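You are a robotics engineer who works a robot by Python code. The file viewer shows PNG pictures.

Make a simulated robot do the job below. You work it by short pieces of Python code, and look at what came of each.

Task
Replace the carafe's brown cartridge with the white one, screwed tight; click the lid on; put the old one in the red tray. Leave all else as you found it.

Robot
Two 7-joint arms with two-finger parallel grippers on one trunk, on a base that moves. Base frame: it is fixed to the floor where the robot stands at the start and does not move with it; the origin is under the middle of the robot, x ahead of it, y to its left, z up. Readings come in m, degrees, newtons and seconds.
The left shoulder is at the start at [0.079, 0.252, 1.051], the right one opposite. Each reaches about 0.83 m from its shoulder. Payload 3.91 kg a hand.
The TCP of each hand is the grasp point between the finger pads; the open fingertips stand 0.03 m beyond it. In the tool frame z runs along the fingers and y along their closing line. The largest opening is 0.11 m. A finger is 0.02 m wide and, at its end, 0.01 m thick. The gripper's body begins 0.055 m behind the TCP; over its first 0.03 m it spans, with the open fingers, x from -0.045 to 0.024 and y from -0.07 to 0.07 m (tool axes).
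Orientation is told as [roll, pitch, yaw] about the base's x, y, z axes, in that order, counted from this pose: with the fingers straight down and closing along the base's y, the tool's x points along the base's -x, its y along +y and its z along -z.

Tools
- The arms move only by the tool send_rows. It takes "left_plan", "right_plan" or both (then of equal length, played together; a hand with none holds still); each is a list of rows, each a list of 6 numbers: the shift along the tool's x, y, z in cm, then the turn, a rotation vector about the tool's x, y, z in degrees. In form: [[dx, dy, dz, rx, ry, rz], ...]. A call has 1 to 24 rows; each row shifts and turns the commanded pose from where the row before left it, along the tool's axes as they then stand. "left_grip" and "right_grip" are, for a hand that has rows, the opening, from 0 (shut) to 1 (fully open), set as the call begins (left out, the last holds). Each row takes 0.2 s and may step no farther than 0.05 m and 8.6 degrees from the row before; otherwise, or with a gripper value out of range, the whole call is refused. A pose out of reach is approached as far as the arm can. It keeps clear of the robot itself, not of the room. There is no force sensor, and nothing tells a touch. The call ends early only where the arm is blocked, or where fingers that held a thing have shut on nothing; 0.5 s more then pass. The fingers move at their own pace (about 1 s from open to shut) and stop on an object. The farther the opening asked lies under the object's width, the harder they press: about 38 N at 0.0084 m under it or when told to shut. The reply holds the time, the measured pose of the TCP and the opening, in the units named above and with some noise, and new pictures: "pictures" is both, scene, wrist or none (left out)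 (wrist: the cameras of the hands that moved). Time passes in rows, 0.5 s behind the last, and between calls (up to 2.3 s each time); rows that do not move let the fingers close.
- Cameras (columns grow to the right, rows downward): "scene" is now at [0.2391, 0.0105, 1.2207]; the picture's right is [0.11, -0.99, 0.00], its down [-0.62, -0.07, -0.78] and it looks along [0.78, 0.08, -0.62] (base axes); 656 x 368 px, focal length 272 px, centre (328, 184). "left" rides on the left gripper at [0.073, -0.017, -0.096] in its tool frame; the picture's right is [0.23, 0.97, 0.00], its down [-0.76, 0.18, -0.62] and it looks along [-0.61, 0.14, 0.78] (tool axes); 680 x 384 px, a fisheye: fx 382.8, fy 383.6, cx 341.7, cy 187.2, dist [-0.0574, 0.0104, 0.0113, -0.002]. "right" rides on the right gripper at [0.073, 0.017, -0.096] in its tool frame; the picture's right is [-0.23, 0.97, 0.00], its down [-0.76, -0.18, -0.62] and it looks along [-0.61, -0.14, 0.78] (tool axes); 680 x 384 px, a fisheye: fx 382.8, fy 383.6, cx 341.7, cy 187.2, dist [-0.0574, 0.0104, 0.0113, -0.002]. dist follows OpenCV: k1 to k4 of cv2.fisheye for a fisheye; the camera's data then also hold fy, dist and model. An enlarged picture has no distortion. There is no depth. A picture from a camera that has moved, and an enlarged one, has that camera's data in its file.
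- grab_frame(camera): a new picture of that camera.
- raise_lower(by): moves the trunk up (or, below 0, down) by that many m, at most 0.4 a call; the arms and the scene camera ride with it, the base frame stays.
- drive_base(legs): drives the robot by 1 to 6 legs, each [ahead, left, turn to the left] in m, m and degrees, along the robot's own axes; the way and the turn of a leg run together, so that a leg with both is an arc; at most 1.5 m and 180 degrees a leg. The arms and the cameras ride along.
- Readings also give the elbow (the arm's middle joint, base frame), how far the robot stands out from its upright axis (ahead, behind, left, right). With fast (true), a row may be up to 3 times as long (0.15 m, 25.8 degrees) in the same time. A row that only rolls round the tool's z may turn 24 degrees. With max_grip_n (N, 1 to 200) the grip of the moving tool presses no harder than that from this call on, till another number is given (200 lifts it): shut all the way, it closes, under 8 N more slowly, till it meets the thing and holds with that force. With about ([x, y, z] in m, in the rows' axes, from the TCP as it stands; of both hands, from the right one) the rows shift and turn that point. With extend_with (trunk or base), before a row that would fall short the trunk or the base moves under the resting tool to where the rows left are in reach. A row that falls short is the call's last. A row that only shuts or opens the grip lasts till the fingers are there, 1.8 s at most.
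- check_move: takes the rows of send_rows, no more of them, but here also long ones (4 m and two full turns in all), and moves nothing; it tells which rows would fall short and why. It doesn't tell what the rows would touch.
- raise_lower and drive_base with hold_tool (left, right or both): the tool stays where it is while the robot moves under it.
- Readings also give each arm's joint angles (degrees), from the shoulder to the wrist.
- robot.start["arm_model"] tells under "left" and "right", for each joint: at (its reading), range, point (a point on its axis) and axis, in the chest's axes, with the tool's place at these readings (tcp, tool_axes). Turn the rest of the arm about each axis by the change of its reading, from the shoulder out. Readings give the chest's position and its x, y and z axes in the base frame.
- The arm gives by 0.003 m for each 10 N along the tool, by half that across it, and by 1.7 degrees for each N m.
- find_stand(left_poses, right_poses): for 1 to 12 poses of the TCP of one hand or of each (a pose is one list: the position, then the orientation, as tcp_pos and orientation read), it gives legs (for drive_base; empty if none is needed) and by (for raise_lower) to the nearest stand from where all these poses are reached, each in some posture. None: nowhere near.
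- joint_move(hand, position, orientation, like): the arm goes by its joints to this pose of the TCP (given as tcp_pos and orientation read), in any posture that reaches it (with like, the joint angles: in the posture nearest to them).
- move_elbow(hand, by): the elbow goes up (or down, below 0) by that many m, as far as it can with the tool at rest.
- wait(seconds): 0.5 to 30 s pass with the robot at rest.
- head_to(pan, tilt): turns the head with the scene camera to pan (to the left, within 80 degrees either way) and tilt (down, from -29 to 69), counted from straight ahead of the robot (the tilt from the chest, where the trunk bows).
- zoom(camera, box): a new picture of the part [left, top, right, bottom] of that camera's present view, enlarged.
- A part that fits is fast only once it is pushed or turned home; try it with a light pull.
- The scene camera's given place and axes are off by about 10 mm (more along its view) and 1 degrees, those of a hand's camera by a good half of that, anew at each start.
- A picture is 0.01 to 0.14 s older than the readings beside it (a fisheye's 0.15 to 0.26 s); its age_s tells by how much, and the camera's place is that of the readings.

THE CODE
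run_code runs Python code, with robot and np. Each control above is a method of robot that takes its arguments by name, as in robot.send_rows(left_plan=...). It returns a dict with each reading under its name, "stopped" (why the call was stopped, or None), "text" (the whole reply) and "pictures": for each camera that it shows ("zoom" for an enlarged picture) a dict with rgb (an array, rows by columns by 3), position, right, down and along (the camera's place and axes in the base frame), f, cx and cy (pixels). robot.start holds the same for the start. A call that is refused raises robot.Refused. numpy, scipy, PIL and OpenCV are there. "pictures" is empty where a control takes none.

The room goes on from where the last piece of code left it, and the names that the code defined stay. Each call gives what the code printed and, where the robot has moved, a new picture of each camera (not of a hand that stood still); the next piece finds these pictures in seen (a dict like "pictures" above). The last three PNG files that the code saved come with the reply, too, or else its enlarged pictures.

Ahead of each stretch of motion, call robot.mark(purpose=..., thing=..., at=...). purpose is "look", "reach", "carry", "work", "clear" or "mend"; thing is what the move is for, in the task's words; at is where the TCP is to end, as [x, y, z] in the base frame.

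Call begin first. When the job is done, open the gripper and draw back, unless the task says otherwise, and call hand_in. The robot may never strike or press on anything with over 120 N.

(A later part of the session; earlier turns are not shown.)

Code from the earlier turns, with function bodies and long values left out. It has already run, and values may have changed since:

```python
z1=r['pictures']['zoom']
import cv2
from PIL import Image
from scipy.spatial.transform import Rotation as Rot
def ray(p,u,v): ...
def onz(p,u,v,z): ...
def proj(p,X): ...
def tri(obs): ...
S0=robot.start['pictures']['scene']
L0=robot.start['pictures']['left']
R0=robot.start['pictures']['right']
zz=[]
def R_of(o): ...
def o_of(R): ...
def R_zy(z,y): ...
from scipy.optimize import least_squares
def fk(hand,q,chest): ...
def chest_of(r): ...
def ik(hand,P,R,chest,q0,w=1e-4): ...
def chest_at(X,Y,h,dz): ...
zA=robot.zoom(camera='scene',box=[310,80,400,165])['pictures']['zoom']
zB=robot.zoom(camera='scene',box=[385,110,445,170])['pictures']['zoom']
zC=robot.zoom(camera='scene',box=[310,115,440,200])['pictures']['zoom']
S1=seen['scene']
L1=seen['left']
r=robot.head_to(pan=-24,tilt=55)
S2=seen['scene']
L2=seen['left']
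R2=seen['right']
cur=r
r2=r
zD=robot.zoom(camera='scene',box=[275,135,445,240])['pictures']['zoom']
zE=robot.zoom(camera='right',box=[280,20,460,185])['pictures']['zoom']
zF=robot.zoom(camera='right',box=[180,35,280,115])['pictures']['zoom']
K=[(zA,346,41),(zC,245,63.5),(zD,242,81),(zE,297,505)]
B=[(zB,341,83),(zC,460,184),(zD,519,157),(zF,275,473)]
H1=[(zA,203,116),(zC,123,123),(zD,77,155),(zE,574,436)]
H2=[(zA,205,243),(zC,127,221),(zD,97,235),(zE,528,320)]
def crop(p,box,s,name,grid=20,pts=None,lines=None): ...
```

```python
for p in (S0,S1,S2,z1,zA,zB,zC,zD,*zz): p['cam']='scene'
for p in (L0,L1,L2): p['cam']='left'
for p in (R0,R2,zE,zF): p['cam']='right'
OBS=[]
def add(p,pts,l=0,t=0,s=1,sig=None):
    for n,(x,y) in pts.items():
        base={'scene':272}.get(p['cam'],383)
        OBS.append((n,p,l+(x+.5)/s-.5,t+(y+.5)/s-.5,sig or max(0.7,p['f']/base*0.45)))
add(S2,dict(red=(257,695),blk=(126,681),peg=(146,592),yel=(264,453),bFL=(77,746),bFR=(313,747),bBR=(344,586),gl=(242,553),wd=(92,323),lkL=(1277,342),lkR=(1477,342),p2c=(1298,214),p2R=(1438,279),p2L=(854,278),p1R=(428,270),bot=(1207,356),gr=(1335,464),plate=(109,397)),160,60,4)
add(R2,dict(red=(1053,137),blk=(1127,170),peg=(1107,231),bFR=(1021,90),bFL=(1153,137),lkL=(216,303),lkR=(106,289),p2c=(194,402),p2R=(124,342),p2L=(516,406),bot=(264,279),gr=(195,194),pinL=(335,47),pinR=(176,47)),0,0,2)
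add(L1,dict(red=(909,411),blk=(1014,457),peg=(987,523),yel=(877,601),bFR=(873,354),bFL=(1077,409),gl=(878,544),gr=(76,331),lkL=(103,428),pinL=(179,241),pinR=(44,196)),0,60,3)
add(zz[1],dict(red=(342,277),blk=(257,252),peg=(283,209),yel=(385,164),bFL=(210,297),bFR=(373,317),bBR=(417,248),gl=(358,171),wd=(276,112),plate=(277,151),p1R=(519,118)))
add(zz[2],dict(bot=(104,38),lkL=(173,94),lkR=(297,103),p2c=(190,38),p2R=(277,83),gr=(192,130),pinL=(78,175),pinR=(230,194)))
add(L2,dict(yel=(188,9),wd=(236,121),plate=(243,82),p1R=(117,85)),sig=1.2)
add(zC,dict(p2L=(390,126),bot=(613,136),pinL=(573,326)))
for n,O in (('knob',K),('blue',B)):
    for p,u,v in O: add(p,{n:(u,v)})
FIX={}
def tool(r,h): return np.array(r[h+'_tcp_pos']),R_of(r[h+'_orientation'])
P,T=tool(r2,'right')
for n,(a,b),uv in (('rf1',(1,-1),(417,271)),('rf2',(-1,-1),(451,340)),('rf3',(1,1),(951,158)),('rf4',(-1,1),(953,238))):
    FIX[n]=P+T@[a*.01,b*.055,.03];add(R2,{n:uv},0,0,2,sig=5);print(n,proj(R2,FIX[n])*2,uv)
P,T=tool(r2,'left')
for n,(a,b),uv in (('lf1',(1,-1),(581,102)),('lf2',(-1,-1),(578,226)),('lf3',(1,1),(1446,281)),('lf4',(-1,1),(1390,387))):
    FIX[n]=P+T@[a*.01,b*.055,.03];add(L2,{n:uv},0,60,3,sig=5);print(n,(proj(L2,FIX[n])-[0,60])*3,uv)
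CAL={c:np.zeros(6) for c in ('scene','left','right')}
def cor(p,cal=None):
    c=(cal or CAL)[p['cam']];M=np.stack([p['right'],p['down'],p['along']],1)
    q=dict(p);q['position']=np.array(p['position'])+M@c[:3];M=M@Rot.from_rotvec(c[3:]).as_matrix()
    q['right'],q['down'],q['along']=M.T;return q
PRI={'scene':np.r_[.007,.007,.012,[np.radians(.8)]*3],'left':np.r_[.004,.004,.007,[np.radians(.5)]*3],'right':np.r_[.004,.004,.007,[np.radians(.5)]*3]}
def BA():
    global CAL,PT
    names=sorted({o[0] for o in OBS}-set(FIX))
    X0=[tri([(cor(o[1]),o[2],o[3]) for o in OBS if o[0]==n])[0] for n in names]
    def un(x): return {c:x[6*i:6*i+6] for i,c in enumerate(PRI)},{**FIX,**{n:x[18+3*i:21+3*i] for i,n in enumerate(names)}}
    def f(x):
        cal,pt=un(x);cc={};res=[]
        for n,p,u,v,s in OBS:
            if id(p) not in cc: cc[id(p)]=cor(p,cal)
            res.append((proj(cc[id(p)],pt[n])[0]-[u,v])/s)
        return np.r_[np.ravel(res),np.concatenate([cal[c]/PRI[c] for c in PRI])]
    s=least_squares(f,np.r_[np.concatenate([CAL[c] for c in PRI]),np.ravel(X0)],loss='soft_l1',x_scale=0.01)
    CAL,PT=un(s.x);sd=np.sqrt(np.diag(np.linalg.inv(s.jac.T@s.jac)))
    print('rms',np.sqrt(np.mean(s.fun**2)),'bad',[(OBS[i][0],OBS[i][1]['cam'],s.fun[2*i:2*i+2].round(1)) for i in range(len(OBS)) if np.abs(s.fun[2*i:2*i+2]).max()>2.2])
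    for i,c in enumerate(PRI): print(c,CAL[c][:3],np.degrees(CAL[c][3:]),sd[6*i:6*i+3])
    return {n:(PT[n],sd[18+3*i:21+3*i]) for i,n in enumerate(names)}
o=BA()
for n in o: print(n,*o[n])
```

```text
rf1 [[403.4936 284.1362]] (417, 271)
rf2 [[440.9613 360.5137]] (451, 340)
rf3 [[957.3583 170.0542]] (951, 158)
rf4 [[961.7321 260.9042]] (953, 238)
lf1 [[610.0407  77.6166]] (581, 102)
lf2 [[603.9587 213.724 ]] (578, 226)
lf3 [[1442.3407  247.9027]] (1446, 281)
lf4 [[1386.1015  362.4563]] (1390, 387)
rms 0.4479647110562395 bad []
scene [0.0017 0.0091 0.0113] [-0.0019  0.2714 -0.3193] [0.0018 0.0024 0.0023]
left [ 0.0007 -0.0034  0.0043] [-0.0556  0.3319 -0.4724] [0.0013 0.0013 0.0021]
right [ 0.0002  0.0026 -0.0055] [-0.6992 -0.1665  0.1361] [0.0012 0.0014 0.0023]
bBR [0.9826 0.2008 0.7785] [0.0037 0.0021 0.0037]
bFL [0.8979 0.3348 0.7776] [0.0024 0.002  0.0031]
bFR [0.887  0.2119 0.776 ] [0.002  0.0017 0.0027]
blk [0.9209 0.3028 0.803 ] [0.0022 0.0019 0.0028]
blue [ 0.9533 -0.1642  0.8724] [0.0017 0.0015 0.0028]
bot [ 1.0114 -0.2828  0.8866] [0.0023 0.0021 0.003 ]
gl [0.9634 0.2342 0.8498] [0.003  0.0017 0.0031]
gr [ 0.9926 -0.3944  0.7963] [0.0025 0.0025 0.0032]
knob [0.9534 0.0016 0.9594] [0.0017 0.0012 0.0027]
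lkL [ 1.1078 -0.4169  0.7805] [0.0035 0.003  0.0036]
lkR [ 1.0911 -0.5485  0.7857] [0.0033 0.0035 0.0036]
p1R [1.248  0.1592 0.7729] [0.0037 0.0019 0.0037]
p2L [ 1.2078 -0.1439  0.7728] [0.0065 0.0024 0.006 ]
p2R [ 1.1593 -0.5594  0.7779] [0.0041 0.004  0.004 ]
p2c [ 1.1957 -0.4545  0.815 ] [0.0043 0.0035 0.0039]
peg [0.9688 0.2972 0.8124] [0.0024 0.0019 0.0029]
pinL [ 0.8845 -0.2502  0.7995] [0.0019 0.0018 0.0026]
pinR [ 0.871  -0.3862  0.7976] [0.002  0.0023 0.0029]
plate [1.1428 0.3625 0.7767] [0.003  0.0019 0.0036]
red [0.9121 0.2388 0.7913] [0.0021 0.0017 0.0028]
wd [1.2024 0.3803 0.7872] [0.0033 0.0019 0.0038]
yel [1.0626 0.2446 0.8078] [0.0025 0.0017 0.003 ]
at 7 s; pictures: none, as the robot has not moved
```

```python
def circ(c,rad,n=72,a0=0,a1=360):
    a=np.radians(np.linspace(a0,a1,n,endpoint=False));return np.array(c)+rad*np.stack([np.cos(a),np.sin(a),0*a],1)
def fitc(obs,c0,r0,free='zr'):
    idx=['xyzr'.index(k) for k in free];x0=np.r_[c0,r0]
    def f(v):
        x=x0.copy();x[idx]=v
        return [np.linalg.norm(onz(cor(p),u,w,x[2])[:2]-x[:2])-x[3] for p,pts in obs for u,w in pts]
    s=least_squares(f,x0[idx],x_scale=.01);x=x0.copy();x[idx]=s.x;return x,round(float(np.abs(s.fun).max()),4)
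kx,ky,kz=PT['knob'];bx,by,bz=PT['blue']
print('lid rim top',fitc([(zE,[(98,450),(295,277),(490,440),(296,622),(150,338),(445,335)])],[kx,ky,.94],.05),fitc([(zD,[(134,105),(349,110),(240,194),(245,29)])],[kx,ky,.94],.05),fitc([(zA,[(251,74),(437,77),(344,109),(320,42)])],[kx,ky,.94],.05))
print('lid rim low',fitc([(zA,[(251,77),(437,80),(344,113)])],[kx,ky,.94],.05))
print('knob base',fitc([(zE,[(249,468),(295,425),(341,466)])],[kx,ky,.94],.012),fitc([(zA,[(323,70),(345,80),(367,71)])],[kx,ky,.94],.012))
print('body base',fitc([(zE,[(285,90),(145,180),(200,113),(370,115),(418,180)])],[kx,ky,.77],.05),fitc([(zD,[(238,343),(150,265),(320,268),(175,318),(300,315)])],[kx,ky,.77],.05),fitc([(zC,[(228,313),(163,270),(297,277)])],[kx,ky,.77],.05))
print('funnel bottom',fitc([(zA,[(259,155),(336,196),(414,160)])],[kx,ky,.87],.045),'top',fitc([(zA,[(260,104),(340,137),(420,108)])],[kx,ky,.91],.045))
print('old bottom',fitc([(zA,[(298,236),(331,255),(366,238)])],[kx,ky,.82],.02),fitc([(zC,[(205,218),(233,237),(263,220)])],[kx,ky,.82],.02))
print('flange top',fitc([(zF,[(170,380),(290,275),(400,325),(453,440),(350,546),(205,302)])],[bx,by,.84],.028),fitc([(zB,[(264,131),(395,146),(325,171)])],[bx,by,.84],.028))
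print('flange low',fitc([(zB,[(264,138),(393,154),(325,179)])],[bx,by,.84],.028))
print('blue r',fitc([(zF,[(189,460),(262,388),(368,480),(292,549),(340,420)])],[bx,by,.87],.016))
print('cart base',fitc([(zB,[(253,265),(346,275),(298,297)])],[bx,by,.77],.02),fitc([(zF,[(380,190),(330,203),(450,217),(495,300)])],[bx,by,.77],.02))
print('handle',tri([(cor(p),u,v) for p,u,v in H1]),tri([(cor(p),u,v) for p,u,v in H2]))
c=cor(S2)
print('tray',[onz(c,160+x/4,60+y/4,z) for x,y,z in ((505,330,.771),(765,330,.771),(500,300,.8),(768,300,.8),(512,188,.8),(760,188,.8))])
print('edge',onz(c,100,259,.771),onz(c,325,259,.771))
print('right cam in scene',proj(c,R2['position']))
```

```text
lid rim top (array([0.9534, 0.0016, 0.9393, 0.0553]), 0.0005) (array([0.9534, 0.0016, 0.9388, 0.0551]), 0.0011) (array([0.9534, 0.0016, 0.9394, 0.056 ]), 0.0012)
lid rim low (array([0.9534, 0.0016, 0.9376, 0.0567]), 0.0004)
knob base (array([0.9534, 0.0016, 0.9391, 0.013 ]), 0.0001) (array([0.9534, 0.0016, 0.9405, 0.0136]), 0.0004)
body base (array([0.9534, 0.0016, 0.776 , 0.056 ]), 0.0007) (array([0.9534, 0.0016, 0.774 , 0.0559]), 0.0014) (array([0.9534, 0.0016, 0.7755, 0.0539]), 0.0002)
funnel bottom (array([0.9534, 0.0016, 0.8823, 0.05  ]), 0.0007) top (array([0.9534, 0.0016, 0.9198, 0.0494]), 0.0015)
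old bottom (array([0.9534, 0.0016, 0.8269, 0.0229]), 0.0005) (array([0.9534, 0.0016, 0.8253, 0.0227]), 0.0004)
flange top (array([ 0.9533, -0.1642,  0.8457,  0.0286]), 0.0005) (array([ 0.9533, -0.1642,  0.8439,  0.0294]), 0.0002)
flange low (array([ 0.9533, -0.1642,  0.8399,  0.0291]), 0.0001)
blue r (array([ 0.9533, -0.1642,  0.871 ,  0.017 ]), 0.0007)
cart base (array([ 0.9533, -0.1642,  0.7729,  0.0222]), 0.0001) (array([ 0.9533, -0.1642,  0.7736,  0.0223]), 0.0006)
handle (array([0.9552, 0.0891, 0.9061]), [0.0009830019475103786, 0.001037958464793102, 0.0003705343511589042, 0.0003473823972674961]) (array([0.9585, 0.0879, 0.8154]), [0.0007335823199159724, 0.0024738446495104548, 0.0010909694193731202, 0.0038738651966211003])
tray [array([1.1817, 0.1047, 0.771 ]), array([ 1.1634, -0.0747,  0.771 ]), array([1.1816, 0.1046, 0.8   ]), array([ 1.1633, -0.0745,  0.8   ]), array([1.2955, 0.0938, 0.8   ]), array([ 1.2773, -0.0868,  0.8   ])]
edge [0.8909 0.4939 0.771 ] [0.8416 0.0316 0.771 ]
right cam in scene [[464.5173  52.652 ]]
at 7 s; pictures: none, as the robot has not moved
```

```python
from scipy.interpolate import interp1d
def smooth_path(W,rad=0.04):
    W=[np.array(w,float) for w in W];out=[W[0]]
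    for i in range(1,len(W)-1):
        a,b,c=W[i-1:i+2];ri=rad[i-1] if np.ndim(rad) else rad
        la,lc=np.linalg.norm(a-b),np.linalg.norm(c-b)
        p0=b+(a-b)/la*min(ri,la*(1 if i==1 else .5));p2=b+(c-b)/lc*min(ri,lc*(1 if i==len(W)-2 else .5))
        out+=[(1-t)**2*p0+2*t*(1-t)*b+t*t*p2 for t in np.linspace(0,1,20)]
    out.append(W[-1]);out=np.array(out)
    s=np.r_[0,np.cumsum(np.linalg.norm(np.diff(out,axis=0),axis=1)+1e-9)]
    return interp1d(s/s[-1],out,axis=0),s[-1]
def ease(n,a=2,b=3):
    v=np.array([min(1,(i+1)/(a+1),(n-i)/(b+1)) for i in range(n)]);return np.clip(np.cumsum(v)/v.sum(),0,1)
def rows_of(P0,R0,poses):
    rows=[]
    for P,R in poses:
        rows.append([*map(float,R0.T@(P-P0)*100),*map(float,Rot.from_matrix(R0.T@R).as_rotvec(degrees=True))]);P0,R0=P,R
    return rows
CMD={h:tool(cur,h) for h in ('left','right')}
def plan(h,W,R1=None,n=None,rad=0.04,step=0.03,dyaw=None,span=(0,1),a=2,b=3):
    P0,R0=CMD[h];f,Ln=smooth_path([P0]+list(W),rad)
    rv=np.radians([0,0,dyaw]) if dyaw is not None else (np.zeros(3) if R1 is None else Rot.from_matrix(R1@R0.T).as_rotvec())
    def mk(n): return [(f(s),Rot.from_rotvec(rv*np.clip((s-span[0])/(span[1]-span[0]),0,1)).as_matrix()@R0) for s in ease(n,a,b)]
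    if n: return mk(n)
    for n in range(2,80):
        ps=mk(n);rw=np.array(rows_of(P0,R0,ps))
        if np.linalg.norm(rw[:,:3],axis=1).max()<=step*100 and np.linalg.norm(rw[:,3:],axis=1).max()<=8.5: return ps
def show(r,hands=('left','right')):
    print('t',r['t'],'stopped',r['stopped'])
    for h in hands:
        P,T=tool(r,h)
        print(h,P,r[h+'_orientation'],'w',r[h+'_grip_width'],'err mm',((P-CMD[h][0])*1000).round(1),'deg',Rot.from_matrix(T@CMD[h][1].T).as_rotvec(degrees=True).round(1),'q',r[h+'_joint angles'])
def go(left=None,right=None,check=False,**kw):
    global cur
    pl={h:p for h,p in (('left',left),('right',right)) if p is not None}
    args={h+'_plan':rows_of(*CMD[h],p) for h,p in pl.items()}
    if check: print(robot.check_move(**args)['text']);return
    cur=robot.send_rows(**args,**kw)
    for h,p in pl.items(): CMD[h]=p[-1]
    show(cur)
    if cur['stopped']:
        print(cur['text'])
        for h in pl: CMD[h]=tool(cur,h)
    return cur
TZ=0.773
az=np.radians(88.5);hd=np.array([np.cos(az),np.sin(az),0]);tl=np.radians(15)
zL=-hd*np.cos(tl)+[0,0,-np.sin(tl)];RL=R_zy(zL,[-hd[1],hd[0],0])
GL=np.array([kx,ky,0.908])+hd*0.097
preL=GL-zL*0.06
pl=plan('left',[GL-zL*0.17+[0,0,0.02],preL],RL,rad=0.1,span=(0,0.92))
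pr=plan('right',[[kx,ky,1.10],[kx,ky,1.02]],R_of([0,0,10]),n=len(pl),rad=0.06)
print(len(pl),preL,o_of(RL))
go(pl,pr,check=True)
q=cur['left_joint angles']
for P,R in pl:
    q,e=ik('left',P,R,chest_of(cur),q);pts=fk('left',q,chest_of(cur))[2];print(P,q.round(0),pts[3],pts[5])
```

```text
16 [0.9574 0.1565 0.9235] [ 0.  75.  88.5]
every row is in reach
[0.9469 0.409  1.1967] [ 124.   30.  -74.   73.  -84.  115. -133.] [0.6889 0.5146 1.2576] [0.951  0.4147 1.3866]
[0.9478 0.3985 1.1806] [ 122.   30.  -74.   72.  -81.  114. -129.] [0.6933 0.513  1.2475] [0.9598 0.416  1.3694]
[0.9493 0.3828 1.1564] [ 119.   29.  -73.   71.  -77.  112. -123.] [0.6989 0.5112 1.2307] [0.9715 0.4184 1.3417]
[0.9507 0.3671 1.1323] [ 115.   29.  -72.   70.  -73.  110. -117.] [0.7029 0.5098 1.2125] [0.9814 0.4212 1.3118]
[0.9521 0.3513 1.1081] [ 112.   28.  -72.   69.  -70.  107. -112.] [0.7053 0.5086 1.1933] [0.9893 0.4241 1.2797]
[0.9536 0.3356 1.084 ] [ 108.   28.  -71.   69.  -67.  104. -108.] [0.7061 0.5076 1.173 ] [0.995  0.4265 1.2456]
[0.955  0.3199 1.0598] [ 104.   28.  -70.   69.  -64.  100. -104.] [0.7054 0.5062 1.1519] [0.9985 0.4283 1.2097]
[0.9563 0.3035 1.0361] [ 100.   28.  -70.   68.  -61.   96. -101.] [0.7034 0.5042 1.1301] [0.9996 0.4284 1.1727]
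[0.9574 0.2853 1.0138] [ 95.  27. -69.  68. -59.  92. -97.] [0.7002 0.5013 1.1082] [0.9981 0.4253 1.1358]
[0.9581 0.2653 0.9931] [ 91.  27. -68.  69. -56.  87. -94.] [0.6959 0.4972 1.0862] [0.9941 0.4186 1.0994]
[0.9585 0.2435 0.9742] [ 87.  26. -67.  70. -54.  82. -91.] [0.6905 0.4918 1.0642] [0.9877 0.4084 1.0641]
[0.9586 0.2201 0.9573] [ 83.  25. -66.  71. -52.  76. -89.] [0.6841 0.4849 1.0423] [0.9789 0.3944 1.0304]
[0.9583 0.1954 0.9424] [ 78.  24. -65.  72. -50.  70. -86.] [0.6767 0.4764 1.0206] [0.968  0.3767 0.9986]
[0.9579 0.1762 0.9326] [ 76.  23. -65.  72. -49.  67. -86.] [0.6749 0.4678 1.009 ] [0.9627 0.3597 0.9817]
[0.9576 0.1631 0.9265] [ 76.  21. -66.  72. -50.  65. -86.] [0.6772 0.4611 1.0052] [0.9623 0.3466 0.9757]
[0.9574 0.1565 0.9235] [ 75.  21. -66.  72. -50.  65. -86.] [0.6784 0.4575 1.0034] [0.9622 0.34   0.9727]
at 7 s; pictures: scene
```

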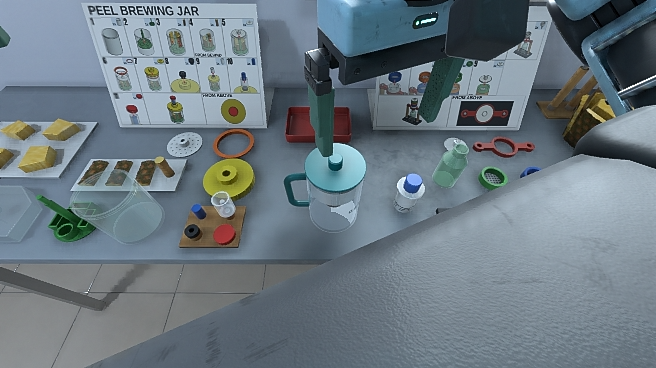

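```python
robot.mark(purpose='reach',thing='carafe handle and lid',at=preL.tolist())
r=go(pl,pr,left_grip=0.45,right_grip=0.55)
print(r['text'])
```

```text
t 10.4 stopped None
left [0.9567 0.1564 0.9224] [-0.8, 75.0, 87.7] w 0.0493 err mm [-0.7 -0.1 -1.1] deg [-0.  -0.2 -0. ] q [81.0, 22.5, -76.2, 72.0, -40.2, 60.4, -90.5]
right [0.9528 0.001  1.0206] [-0.1, 0.2, 10.2] w 0.0603 err mm [-0.6 -0.6  0.6] deg [-0.1  0.2  0.2] q [113.1, 42.7, -87.0, 114.2, -87.3, 93.3, -100.9]
t: 10.4
left_tcp_pos: [0.9567, 0.1564, 0.9224]
left_orientation: [-0.8, 75.0, 87.7]
left_grip_width: 0.0493
left_joint angles: [81.0, 22.5, -76.2, 72.0, -40.2, 60.4, -90.5]
left_elbow: [0.6867, 0.468, 1.0262]
right_tcp_pos: [0.9528, 0.001, 1.0206]
right_orientation: [-0.1, 0.2, 10.2]
right_grip_width: 0.0603
right_joint angles: [113.1, 42.7, -87.0, 114.2, -87.3, 93.3, -100.9]
right_elbow: [0.921, -0.3061, 1.1912]
left joints allow a turn about the tool's z of: [90.0, -310.0]
right joints allow a turn about the tool's z of: [270.0, -70.0]
trunk travel left (down, up): [-0.443, 0.072]
robot x, y, heading: [0.4808, 0.0359, 17.8]
stands out: [0.6, 0.28, 0.428, 0.52]
chest position: [0.5124, 0.0431, 1.1918]
chest axes: [[0.8852, 0.2819, -0.37], [-0.3034, 0.9529, 0.0], [0.3526, 0.1122, 0.929]]
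head pan, tilt: [-24.0, 55.0]
at 10 s; pictures: scene, right, left
```

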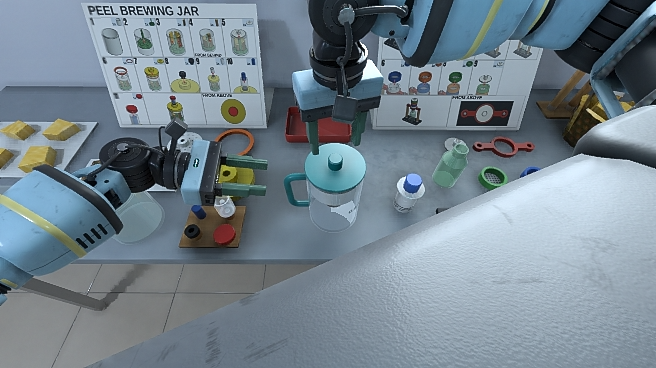

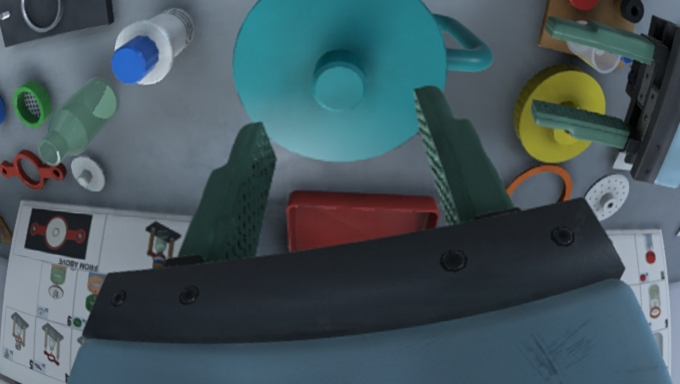

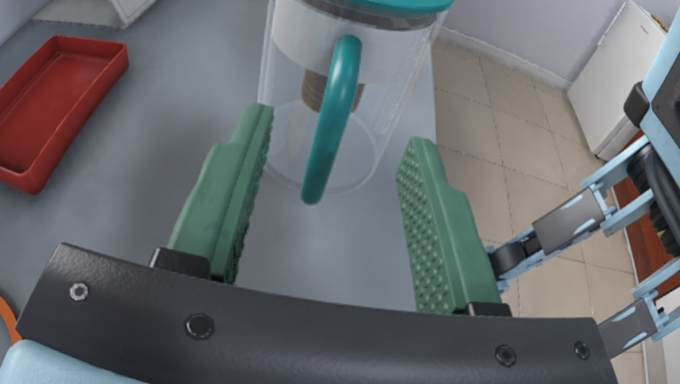

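```python
def keep():
    out=[]
    for c in ('scene','left','right'):
        p=seen.get(c)
        if p is not None: p['cam']=c
        out.append(p)
    return out
def zoom(c,box):
    p=robot.zoom(camera=c,box=box)['pictures']['zoom'];p['cam']=c;return p
def grab(c):
    p=robot.grab_frame(camera=c)['pictures'][c];p['cam']=c;return p
S3,L3,R3=keep();r3=cur
zG=zoom('right',[270,20,410,165]);zH=zoom('right',[95,0,205,100]);zI=zoom('scene',[215,120,385,235])
```

```text
at 10 s; pictures: 027_zoom.png, 028_zoom.png, 029_zoom.png
```

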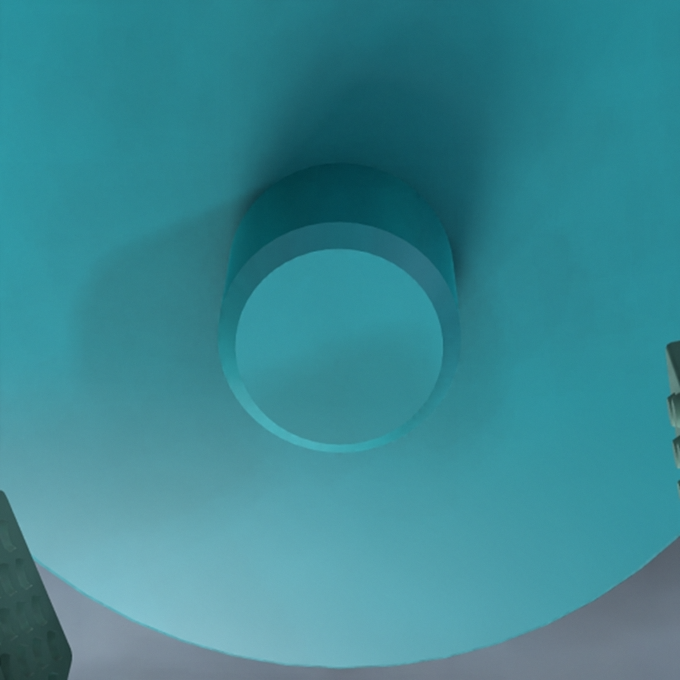

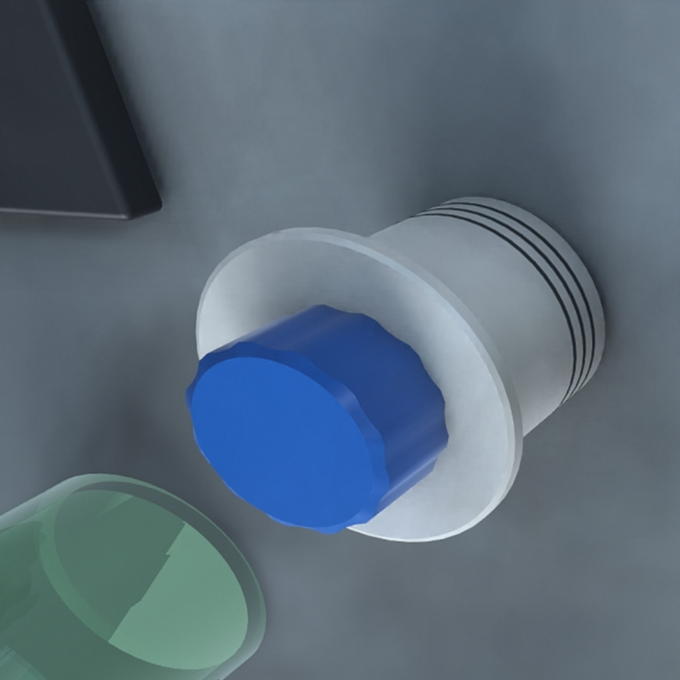

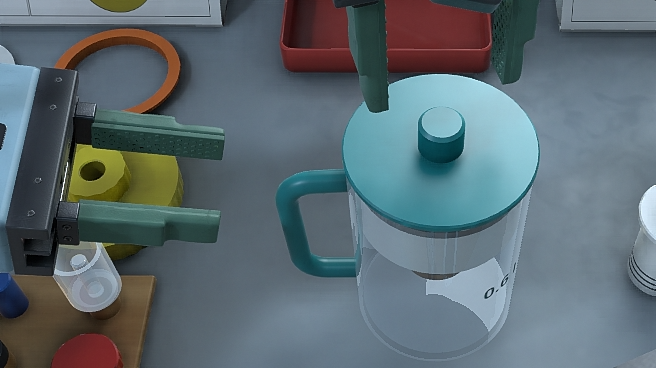

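```python
def seg(a,b,n=15): return np.linspace(np.array(a,float),np.array(b,float),n)
def model(kx,ky,hd):
    c=np.array([kx,ky,0])
    return np.vstack([circ([kx,ky,.9393],.0555),circ([kx,ky,.9594],.011,24),circ([kx,ky,TZ+.002],.055),circ([kx,ky,.882],.05),circ([kx,ky,.826],.0225,36),circ([bx,by,bz],.015,24),
      seg(c+hd*.055+[0,0,.909],c+hd*.085+[0,0,.909]),seg(c+hd*.091+[0,0,.9],c+hd*.091+[0,0,.82]),seg(c+hd*.055+[0,0,.812],c+hd*.085+[0,0,.812])])
M=model(kx,ky,hd)
crop(L3,(220,0,480,230),4,'a.png',pts=proj(cor(L3),M))
crop(R3,(0,0,680,280),2,'b.png',pts=proj(cor(R3),M))
crop(zA,(160,20,460,368),3,'c.png',pts=proj(cor(zA),M));
```

```text
at 10 s; pictures: a.png, b.png, c.png
```

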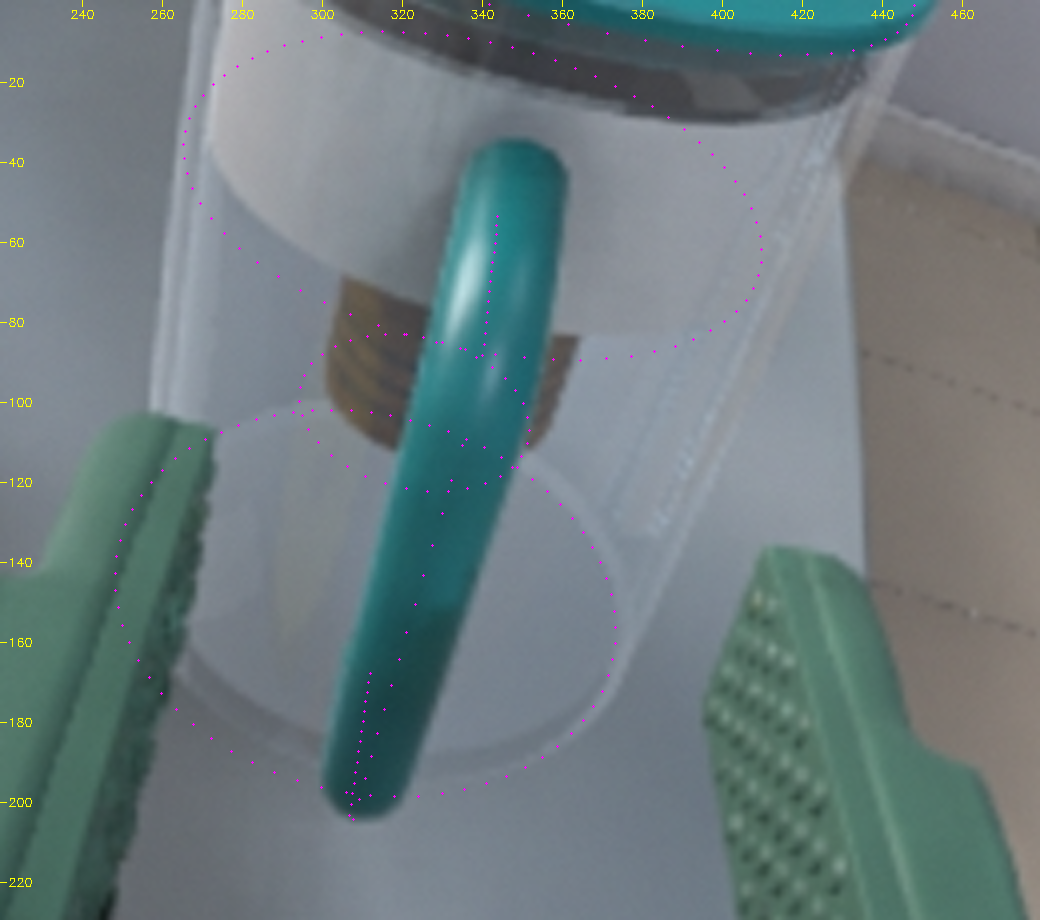

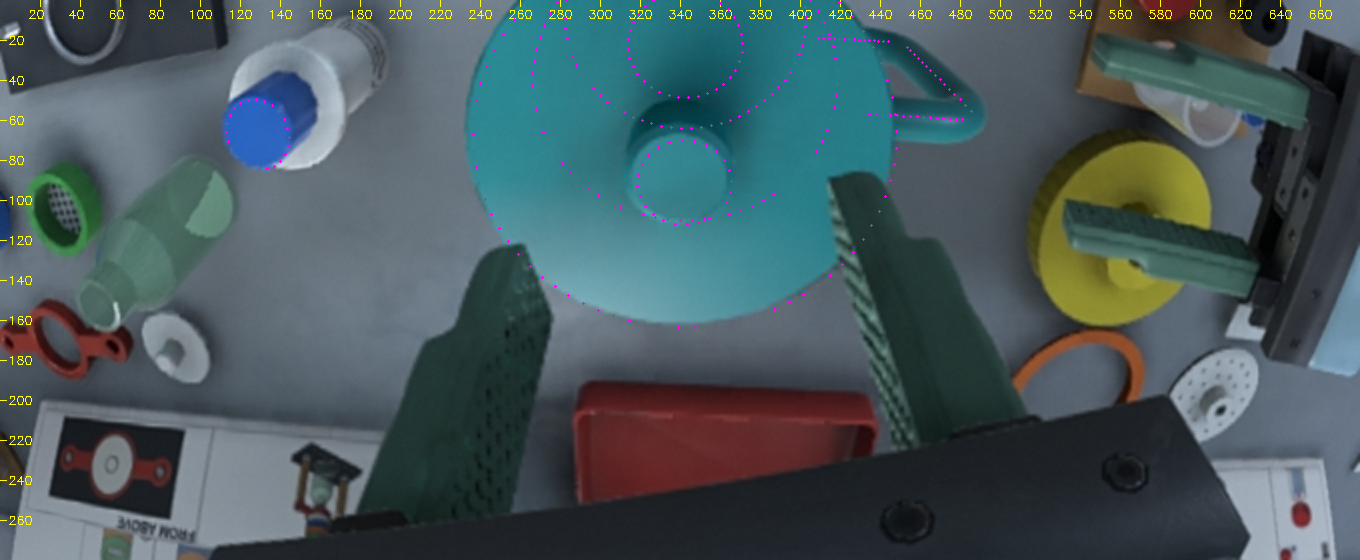

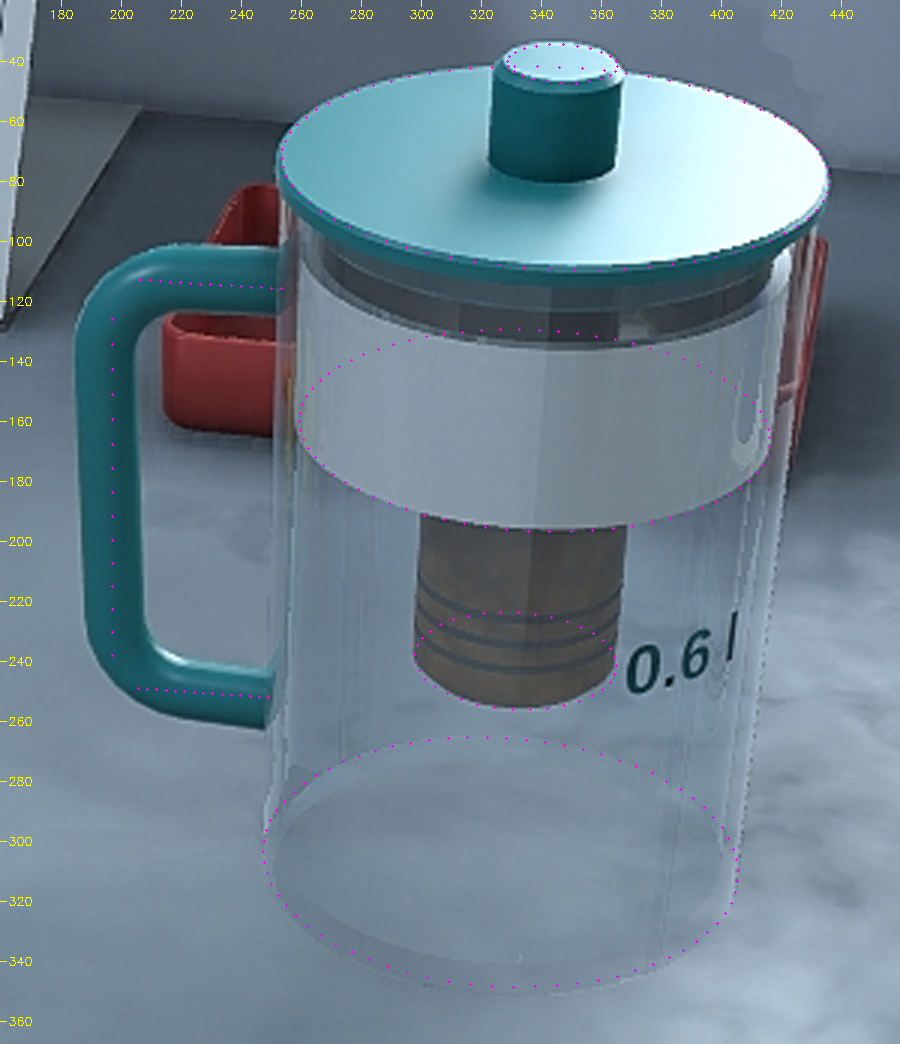

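```python
add(zG,dict(knob=(339,350)));add(zH,dict(blue=(279,446)))
add(R3,dict(bot=(99,305),gr=(57,211),p2c=(112,464),p2R=(42,402),wd=(1219,410),p1R=(1325,459),lkL=(112,345)),0,0,2)
CO=[]   # (circle, axis point, picture, pts, sigma)
CZ=dict(lid=[.9393,.0555],lidlow=[.9365,.056],base=[.774,.055],fun=[.882,.05],old=[.826,.0225],ktop=[.9594,.011],kbase=[.939,.013],fl=[.845,.029],cb=[.773,.022])
def addc(n,ax,p,pts,l=0,t=0,s=1):
    base={'scene':272}.get(p['cam'],383)
    CO.append((n,ax,p,np.array([[l+(x+.5)/s-.5,t+(y+.5)/s-.5] for x,y in pts]),max(0.8,p['f']/base*0.6)))
addc('lid','knob',zE,[(98,450),(295,277),(490,440),(296,622),(150,338),(445,335)])
addc('lid','knob',zD,[(134,105),(349,110),(240,194),(245,29)])
addc('lid','knob',zG,[(340,666),(100,597),(600,598),(200,646),(480,650)])
addc('lid','knob',zA,[(344,109),(320,42)])
addc('lidlow','knob',zA,[(251,77),(437,80),(344,113)])
addc('lidlow','knob',L3,[(420,0),(580,42),(780,58),(900,35)],220,0,4)
addc('base','knob',zE,[(285,90),(145,180),(200,113),(370,115)]);addc('base','knob',zD,[(238,343),(175,318),(300,315)]);addc('base','knob',zC,[(228,313)])
addc('base','knob',L3,[(180,680),(300,765),(440,778),(560,750),(610,700)],220,0,4)
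addc('fun','knob',zA,[(336,195.5)]);addc('fun','knob',L3,[(210,160),(260,228),(340,275),(580,337),(720,315)],220,0,4)
addc('old','knob',zA,[(298,236),(331,255),(366,238)]);addc('old','knob',zC,[(205,218),(233,237),(263,220)]);addc('old','knob',L3,[(325,385),(350,428),(398,452),(530,448),(552,420)],220,0,4)
addc('ktop','knob',zG,[(235,347),(443,347),(339,249),(339,444)])
addc('kbase','knob',zG,[(340,163),(270,187),(410,187)]);addc('kbase','knob',zA,[(345,80)])
addc('fl','blue',zF,[(170,380),(290,275),(400,325),(453,440),(350,546),(205,302)]);addc('fl','blue',zH,[(199,330),(300,238),(400,275),(480,355),(515,440),(415,541)]);addc('fl','blue',zB,[(325,171)])
addc('cb','blue',zB,[(298,297)]);addc('cb','blue',zF,[(380,190),(330,203),(450,217),(495,300)]);addc('cb','blue',zH,[(475,196),(560,237),(605,330)])
def cres(pc,c,rad,pts):
    out=[]
    for u,v in pts:
        X=onz(pc,u,v,c[2]);a=np.arctan2(X[1]-c[1],X[0]-c[0])
        q=proj(pc,np.array(c)+rad*np.array([[np.cos(a+d),np.sin(a+d),0] for d in (0,.01)]))
        t=q[1]-q[0];t/=np.linalg.norm(t);out.append(t[0]*(v-q[0,1])-t[1]*(u-q[0,0]))
    return np.array(out)
def BA():
    global CAL,PT,CZ
    names=sorted({o[0] for o in OBS}-set(FIX));cn=sorted({c[0] for c in CO})
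    X0=[tri([(cor(o[1]),o[2],o[3]) for o in OBS if o[0]==n])[0] for n in names];k=18+3*len(names)
    def un(x): return {c:x[6*i:6*i+6] for i,c in enumerate(PRI)},{**FIX,**{n:x[18+3*i:21+3*i] for i,n in enumerate(names)}},{n:x[k+2*i:k+2*i+2] for i,n in enumerate(cn)}
    def f(x):
        cal,pt,cz=un(x);cc={};res=[]
        def C(p):
            if id(p) not in cc: cc[id(p)]=cor(p,cal)
            return cc[id(p)]
        for n,p,u,v,s in OBS: res.append((proj(C(p),pt[n])[0]-[u,v])/s)
        for n,ax,p,pts,s in CO: res.append(cres(C(p),[*pt[ax][:2],cz[n][0]],cz[n][1],pts)/s)
        return np.concatenate(res+[cal[c]/PRI[c] for c in PRI])
    s=least_squares(f,np.r_[np.concatenate([CAL[c] for c in PRI]),np.ravel(X0),np.ravel([CZ[n] for n in cn])],loss='soft_l1',x_scale=0.01,max_nfev=15)
    CAL,PT,CZ=un(s.x);sd=np.sqrt(np.diag(np.linalg.inv(s.jac.T@s.jac)))
    print('rms',np.sqrt(np.mean(s.fun**2)),'bad',[(OBS[i][0],OBS[i][1]['cam'],s.fun[2*i:2*i+2].round(1)) for i in range(len(OBS)) if np.abs(s.fun[2*i:2*i+2]).max()>2.2],'circ max',np.abs(s.fun[2*len(OBS):-18]).max())
    for i,c in enumerate(PRI): print(c,CAL[c][:3],np.degrees(CAL[c][3:]),sd[6*i:6*i+3])
    return {n:(PT[n],sd[18+3*i:21+3*i]) for i,n in enumerate(names)}
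o=BA();print(o['knob'],o['blue'],CZ)
def ony(p,u,v,y):
    o,d=ray(p,u,v); return o+d*(y-o[1])/d[1]
def onx(p,u,v,x):
    o,d=ray(p,u,v); return o+d*(x-o[0])/d[0]
print('handle L',[ony(cor(L3),220+x/4,y/4,yy) for x,y,yy in ((517,185,.058),(490,330,.08),(458,470,.093),(418,600,.093),(378,730,.093))])
print('handle A',[onx(cor(zA),160+x/3,20+y/3,.954) for x,y in ((270,280),(165,277),(106,340),(115,630),(165,688),(260,698))])
print('handle R',onz(cor(R3),450,60,.911),onz(cor(R3),470,61,.911),onz(cor(zE),500,442,.911),onz(cor(zE),560,445,.911))
```

```text
rms 8.920859992868007 bad [('p1R', 'scene', array([-57.5,  -3.6])), ('p1R', 'scene', array([-56.1, -57.6])), ('p1R', 'left', array([  4.2, -25.2])), ('p1R', 'right', array([-111.5,    0.6]))] circ max 3.120879704238098
scene [0.0032 0.0095 0.01  ] [ 0.0603  0.2827 -0.3036] [0.0014 0.0016 0.0019]
left [ 0.0008 -0.0031  0.0036] [-0.0115  0.1783 -0.3877] [0.0012 0.0013 0.0019]
right [-0.      0.0033 -0.0059] [-0.5087 -0.3487  0.1186] [0.0009 0.0009 0.0015]
(array([0.9513, 0.    , 0.9616]), array([0.0008, 0.0009, 0.0013])) (array([ 0.9516, -0.1654,  0.8748]), array([0.0009, 0.0011, 0.0015])) {'base': array([0.779 , 0.0559]), 'cb': array([0.7755, 0.0226]), 'fl': array([0.8471, 0.0283]), 'fun': array([0.8856, 0.05  ]), 'kbase': array([0.9419, 0.0131]), 'ktop': array([0.9616, 0.011 ]), 'lid': array([0.9419, 0.0549]), 'lidlow': array([0.9362, 0.0541]), 'old': array([0.8322, 0.023 ])}
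handle L [array([0.9538, 0.058 , 0.9151]), array([0.9548, 0.08  , 0.9076]), array([0.9555, 0.093 , 0.896 ]), array([0.9557, 0.093 , 0.8722]), array([0.9561, 0.093 , 0.8434])]
handle A [array([0.954 , 0.0569, 0.9118]), array([0.954 , 0.0791, 0.9113]), array([0.954 , 0.0917, 0.8967]), array([0.954 , 0.0897, 0.8279]), array([0.954 , 0.0782, 0.8139]), array([0.954 , 0.0565, 0.8128])]
handle R [0.9558 0.0652 0.911 ] [0.9561 0.078  0.911 ] [0.9561 0.0642 0.911 ] [0.9557 0.0826 0.911 ]
at 10 s; pictures: none, as the robot has not moved
```

```python
OBS=[o for o in OBS if not (o[0]=='p1R' and o[1]['cam']=='right')]
o=BA();print(o['knob'],o['blue'],CZ)
print('handle L',[ony(cor(L3),220+x/4,y/4,yy) for x,y,yy in ((517,185,.058),(490,330,.08),(458,470,.093),(418,600,.093),(378,730,.093))])
print('handle A',[onx(cor(zA),160+x/3,20+y/3,.955) for x,y in ((270,280),(165,277),(106,340),(115,630),(165,688),(260,698))])
print('handle R',onz(cor(R3),450,60,.912),onz(cor(R3),470,61,.912),onz(cor(zE),500,442,.912),onz(cor(zE),560,445,.912))
print({n:PT[n] for n in ('bFR','bBR','p1R','p2L','p2R','plate')})
```

```text
rms 0.6432655758327865 bad [] circ max 3.100378955567472
scene [0.0032 0.0096 0.0101] [ 0.065   0.3072 -0.3515] [0.0014 0.0016 0.0019]
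left [ 0.0011 -0.0028  0.0035] [ 0.0326  0.1263 -0.4323] [0.0012 0.0012 0.0019]
right [-0.0001  0.0035 -0.0065] [-0.5    -0.3456  0.0857] [0.0009 0.0009 0.0016]
(array([ 0.9512, -0.0001,  0.9616]), array([0.0008, 0.0009, 0.0013])) (array([ 0.9514, -0.1656,  0.8752]), array([0.0009, 0.0011, 0.0016])) {'base': array([0.779, 0.056]), 'cb': array([0.776 , 0.0226]), 'fl': array([0.8476, 0.0283]), 'fun': array([0.8855, 0.0501]), 'kbase': array([0.942 , 0.0132]), 'ktop': array([0.9615, 0.011 ]), 'lid': array([0.9419, 0.0549]), 'lidlow': array([0.9361, 0.0541]), 'old': array([0.832, 0.023])}
handle L [array([0.9537, 0.058 , 0.915 ]), array([0.9547, 0.08  , 0.9075]), array([0.9554, 0.093 , 0.8959]), array([0.9556, 0.093 , 0.8721]), array([0.956 , 0.093 , 0.8433])]
handle A [array([0.955 , 0.0568, 0.9113]), array([0.955 , 0.0791, 0.9108]), array([0.955 , 0.0916, 0.8962]), array([0.955 , 0.0896, 0.8273]), array([0.955 , 0.0781, 0.8133]), array([0.955 , 0.0563, 0.8122])]
handle R [0.9553 0.065  0.912 ] [0.9555 0.0778 0.912 ] [0.9554 0.064  0.912 ] [0.955  0.0823 0.912 ]
{'bFR': array([0.8857, 0.2096, 0.7775]), 'bBR': array([0.9816, 0.1987, 0.7799]), 'p1R': array([1.247 , 0.1571, 0.7746]), 'p2L': array([ 1.203 , -0.1453,  0.7771]), 'p2R': array([ 1.1577, -0.561 ,  0.7799]), 'plate': array([1.1423, 0.3606, 0.7778])}
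at 10 s; pictures: none, as the robot has not moved
```

```python
kx,ky,kz=PT['knob'];bx,by,bz=PT['blue'];TZ=0.775
az=np.radians(87.7);hd=np.array([np.cos(az),np.sin(az),0])
zL=-hd*np.cos(tl)+[0,0,-np.sin(tl)];RL=R_zy(zL,[-hd[1],hd[0],0])
GL=np.array([0.9558,0.096,0.9115])
robot.mark(purpose='reach',thing='carafe handle and lid',at=GL.tolist())
pl=plan('left',[GL],RL,n=6,a=1,b=2);pr=plan('right',[[kx+.0005,ky+.0005,0.9748]],n=6,a=1,b=2)
r=go(pl,pr)
robot.mark(purpose='reach',thing='carafe handle',at=GL.tolist())
r=go(left=[CMD['left']],left_grip=0)
```

```text
t 12.0 stopped None
left [0.956  0.0955 0.9122] [-1.0, 74.9, 86.5] w 0.0493 err mm [ 0.2 -0.5  0.7] deg [ 0.1 -0.3 -0.2] q [79.9, 15.8, -77.7, 70.6, -42.8, 56.0, -89.3]
right [0.9514 0.001  0.9751] [-0.1, 0.2, 10.2] w 0.0603 err mm [-0.3  0.6  0.3] deg [-0.1  0.2  0.2] q [108.5, 42.8, -89.4, 114.7, -92.7, 89.7, -100.7]
t 12.8 stopped None
left [0.9557 0.0954 0.9124] [-1.2, 75.0, 86.0] w 0.0138 err mm [-0.1 -0.6  0.9] deg [-0.  -0.3 -0.5] q [79.9, 15.8, -77.7, 70.5, -42.8, 56.2, -89.3]
right [0.9513 0.001  0.9754] [-0.1, 0.1, 10.2] w 0.0603 err mm [-0.4  0.6  0.6] deg [-0.1  0.1  0.2] q [108.5, 42.8, -89.4, 114.7, -92.7, 89.7, -100.7]
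at 13 s; pictures: scene, right, left
```

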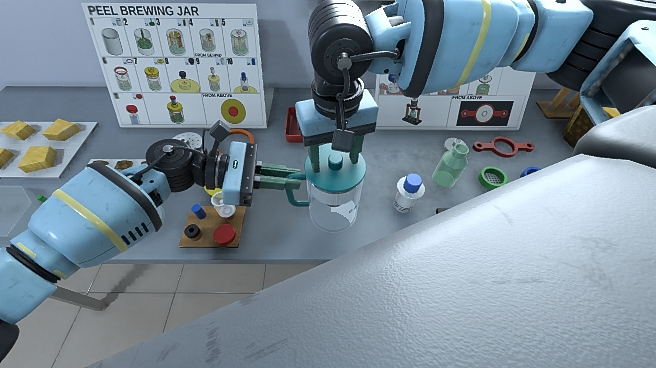

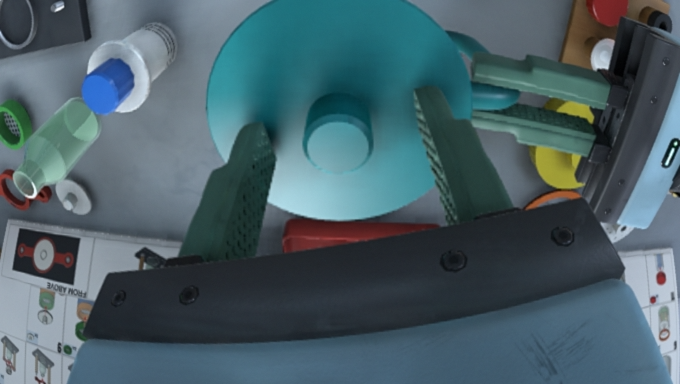

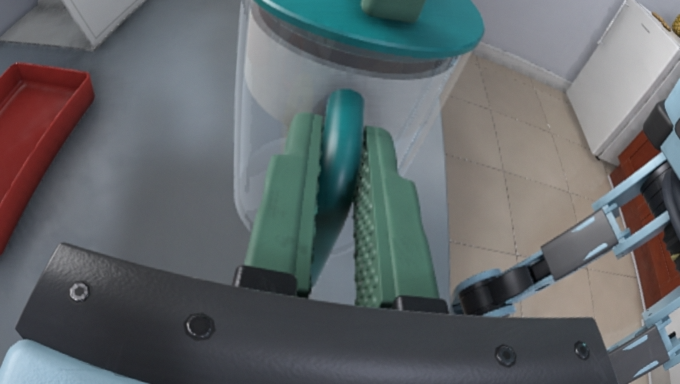

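```python
S4,L4,R4=keep();r4=cur
zJ=zoom('right',[270,65,410,205]);zK=zoom('scene',[215,120,385,235]);zLd=zoom('left',[235,0,495,130])
print(proj(cor(zJ),PT['knob']),proj(cor(zK),PT['knob']))
```

```text
[[342.8341 408.9457]] [[440.9997 121.6289]]
at 13 s; pictures: 033_zoom.png, 034_zoom.png, 035_zoom.png
```

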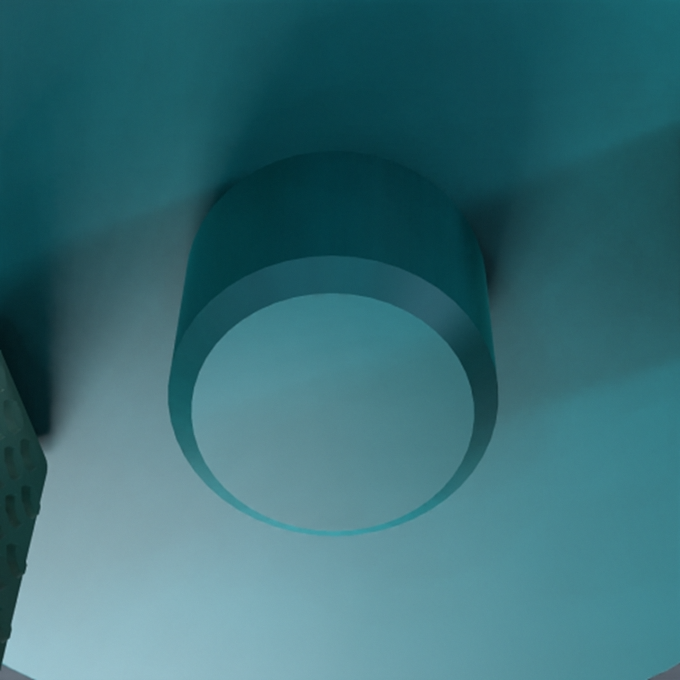

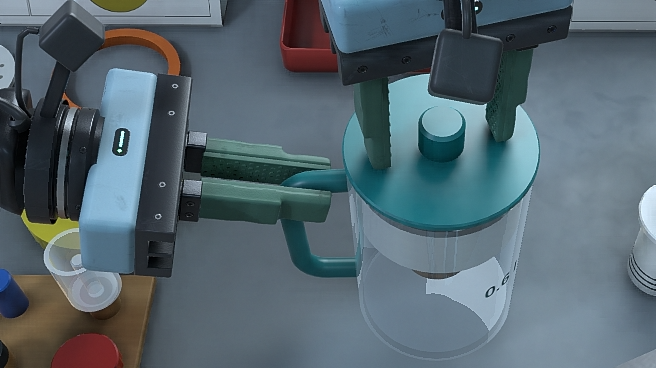

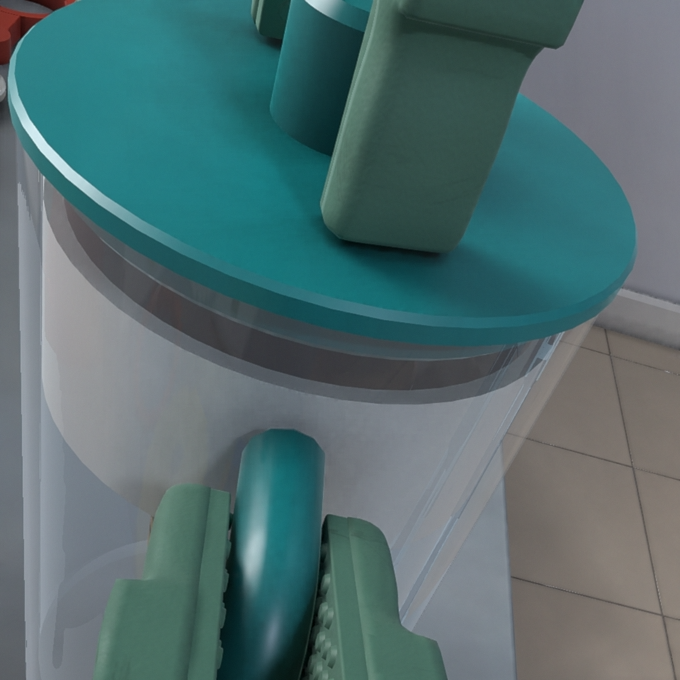

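```python
print(onz(cor(zJ),333,418,0.9625))
P=CMD['right'][0]+[0.0003,-0.0012,0]
robot.mark(purpose='reach',thing='lid',at=P.tolist())
r=go(right=[(P,CMD['right'][1])],right_grip=0);rLidOn=r;LIDON=(P.copy(),CMD['right'][1].copy())
zJ2=zoom('right',[270,65,410,205]);zLd2=zoom('left',[235,0,495,130])
robot.mark(purpose='work',thing='lid',at=(P+[0,0,0.04]).tolist())
ps=[(P+[0,0,d],CMD['right'][1]) for d in (.003,.007,.011,.015,.02,.026,.033,.04)]
r=go(right=ps)
zK2=zoom('scene',[215,120,385,235]);zLd3=zoom('left',[235,0,495,130]);zJ3=zoom('right',[270,65,410,205])
```

```text
[ 0.9514 -0.0009  0.9625]
t 13.6 stopped None
left [0.9558 0.0952 0.9124] [-1.3, 75.1, 86.0] w 0.0138 err mm [ 0.  -0.8  0.9] deg [-0.1 -0.3 -0.4] q [79.9, 15.7, -77.7, 70.4, -42.8, 56.2, -89.4]
right [ 0.9521 -0.0018  0.975 ] [-0.1, 0.1, 9.8] w 0.0246 err mm [ 0.1 -1.   0.2] deg [-0.1  0.1 -0.2] q [108.4, 43.1, -89.3, 114.8, -92.7, 89.7, -100.5]
t 15.5 stopped None
left [0.9559 0.0952 0.9124] [-1.3, 75.1, 86.0] w 0.0138 err mm [ 0.1 -0.8  0.9] deg [-0.1 -0.3 -0.4] q [79.9, 15.7, -77.7, 70.4, -42.8, 56.3, -89.4]
right [ 0.9523 -0.0007  1.0164] [-0.1, 0.1, 9.8] w 0.0246 err mm [0.3 0.1 1.6] deg [-0.1  0.1 -0.2] q [111.9, 42.9, -86.4, 114.7, -88.2, 93.5, -100.4]
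at 16 s; pictures: scene, right, 040_zoom.png, 041_zoom.png, 042_zoom.png
```

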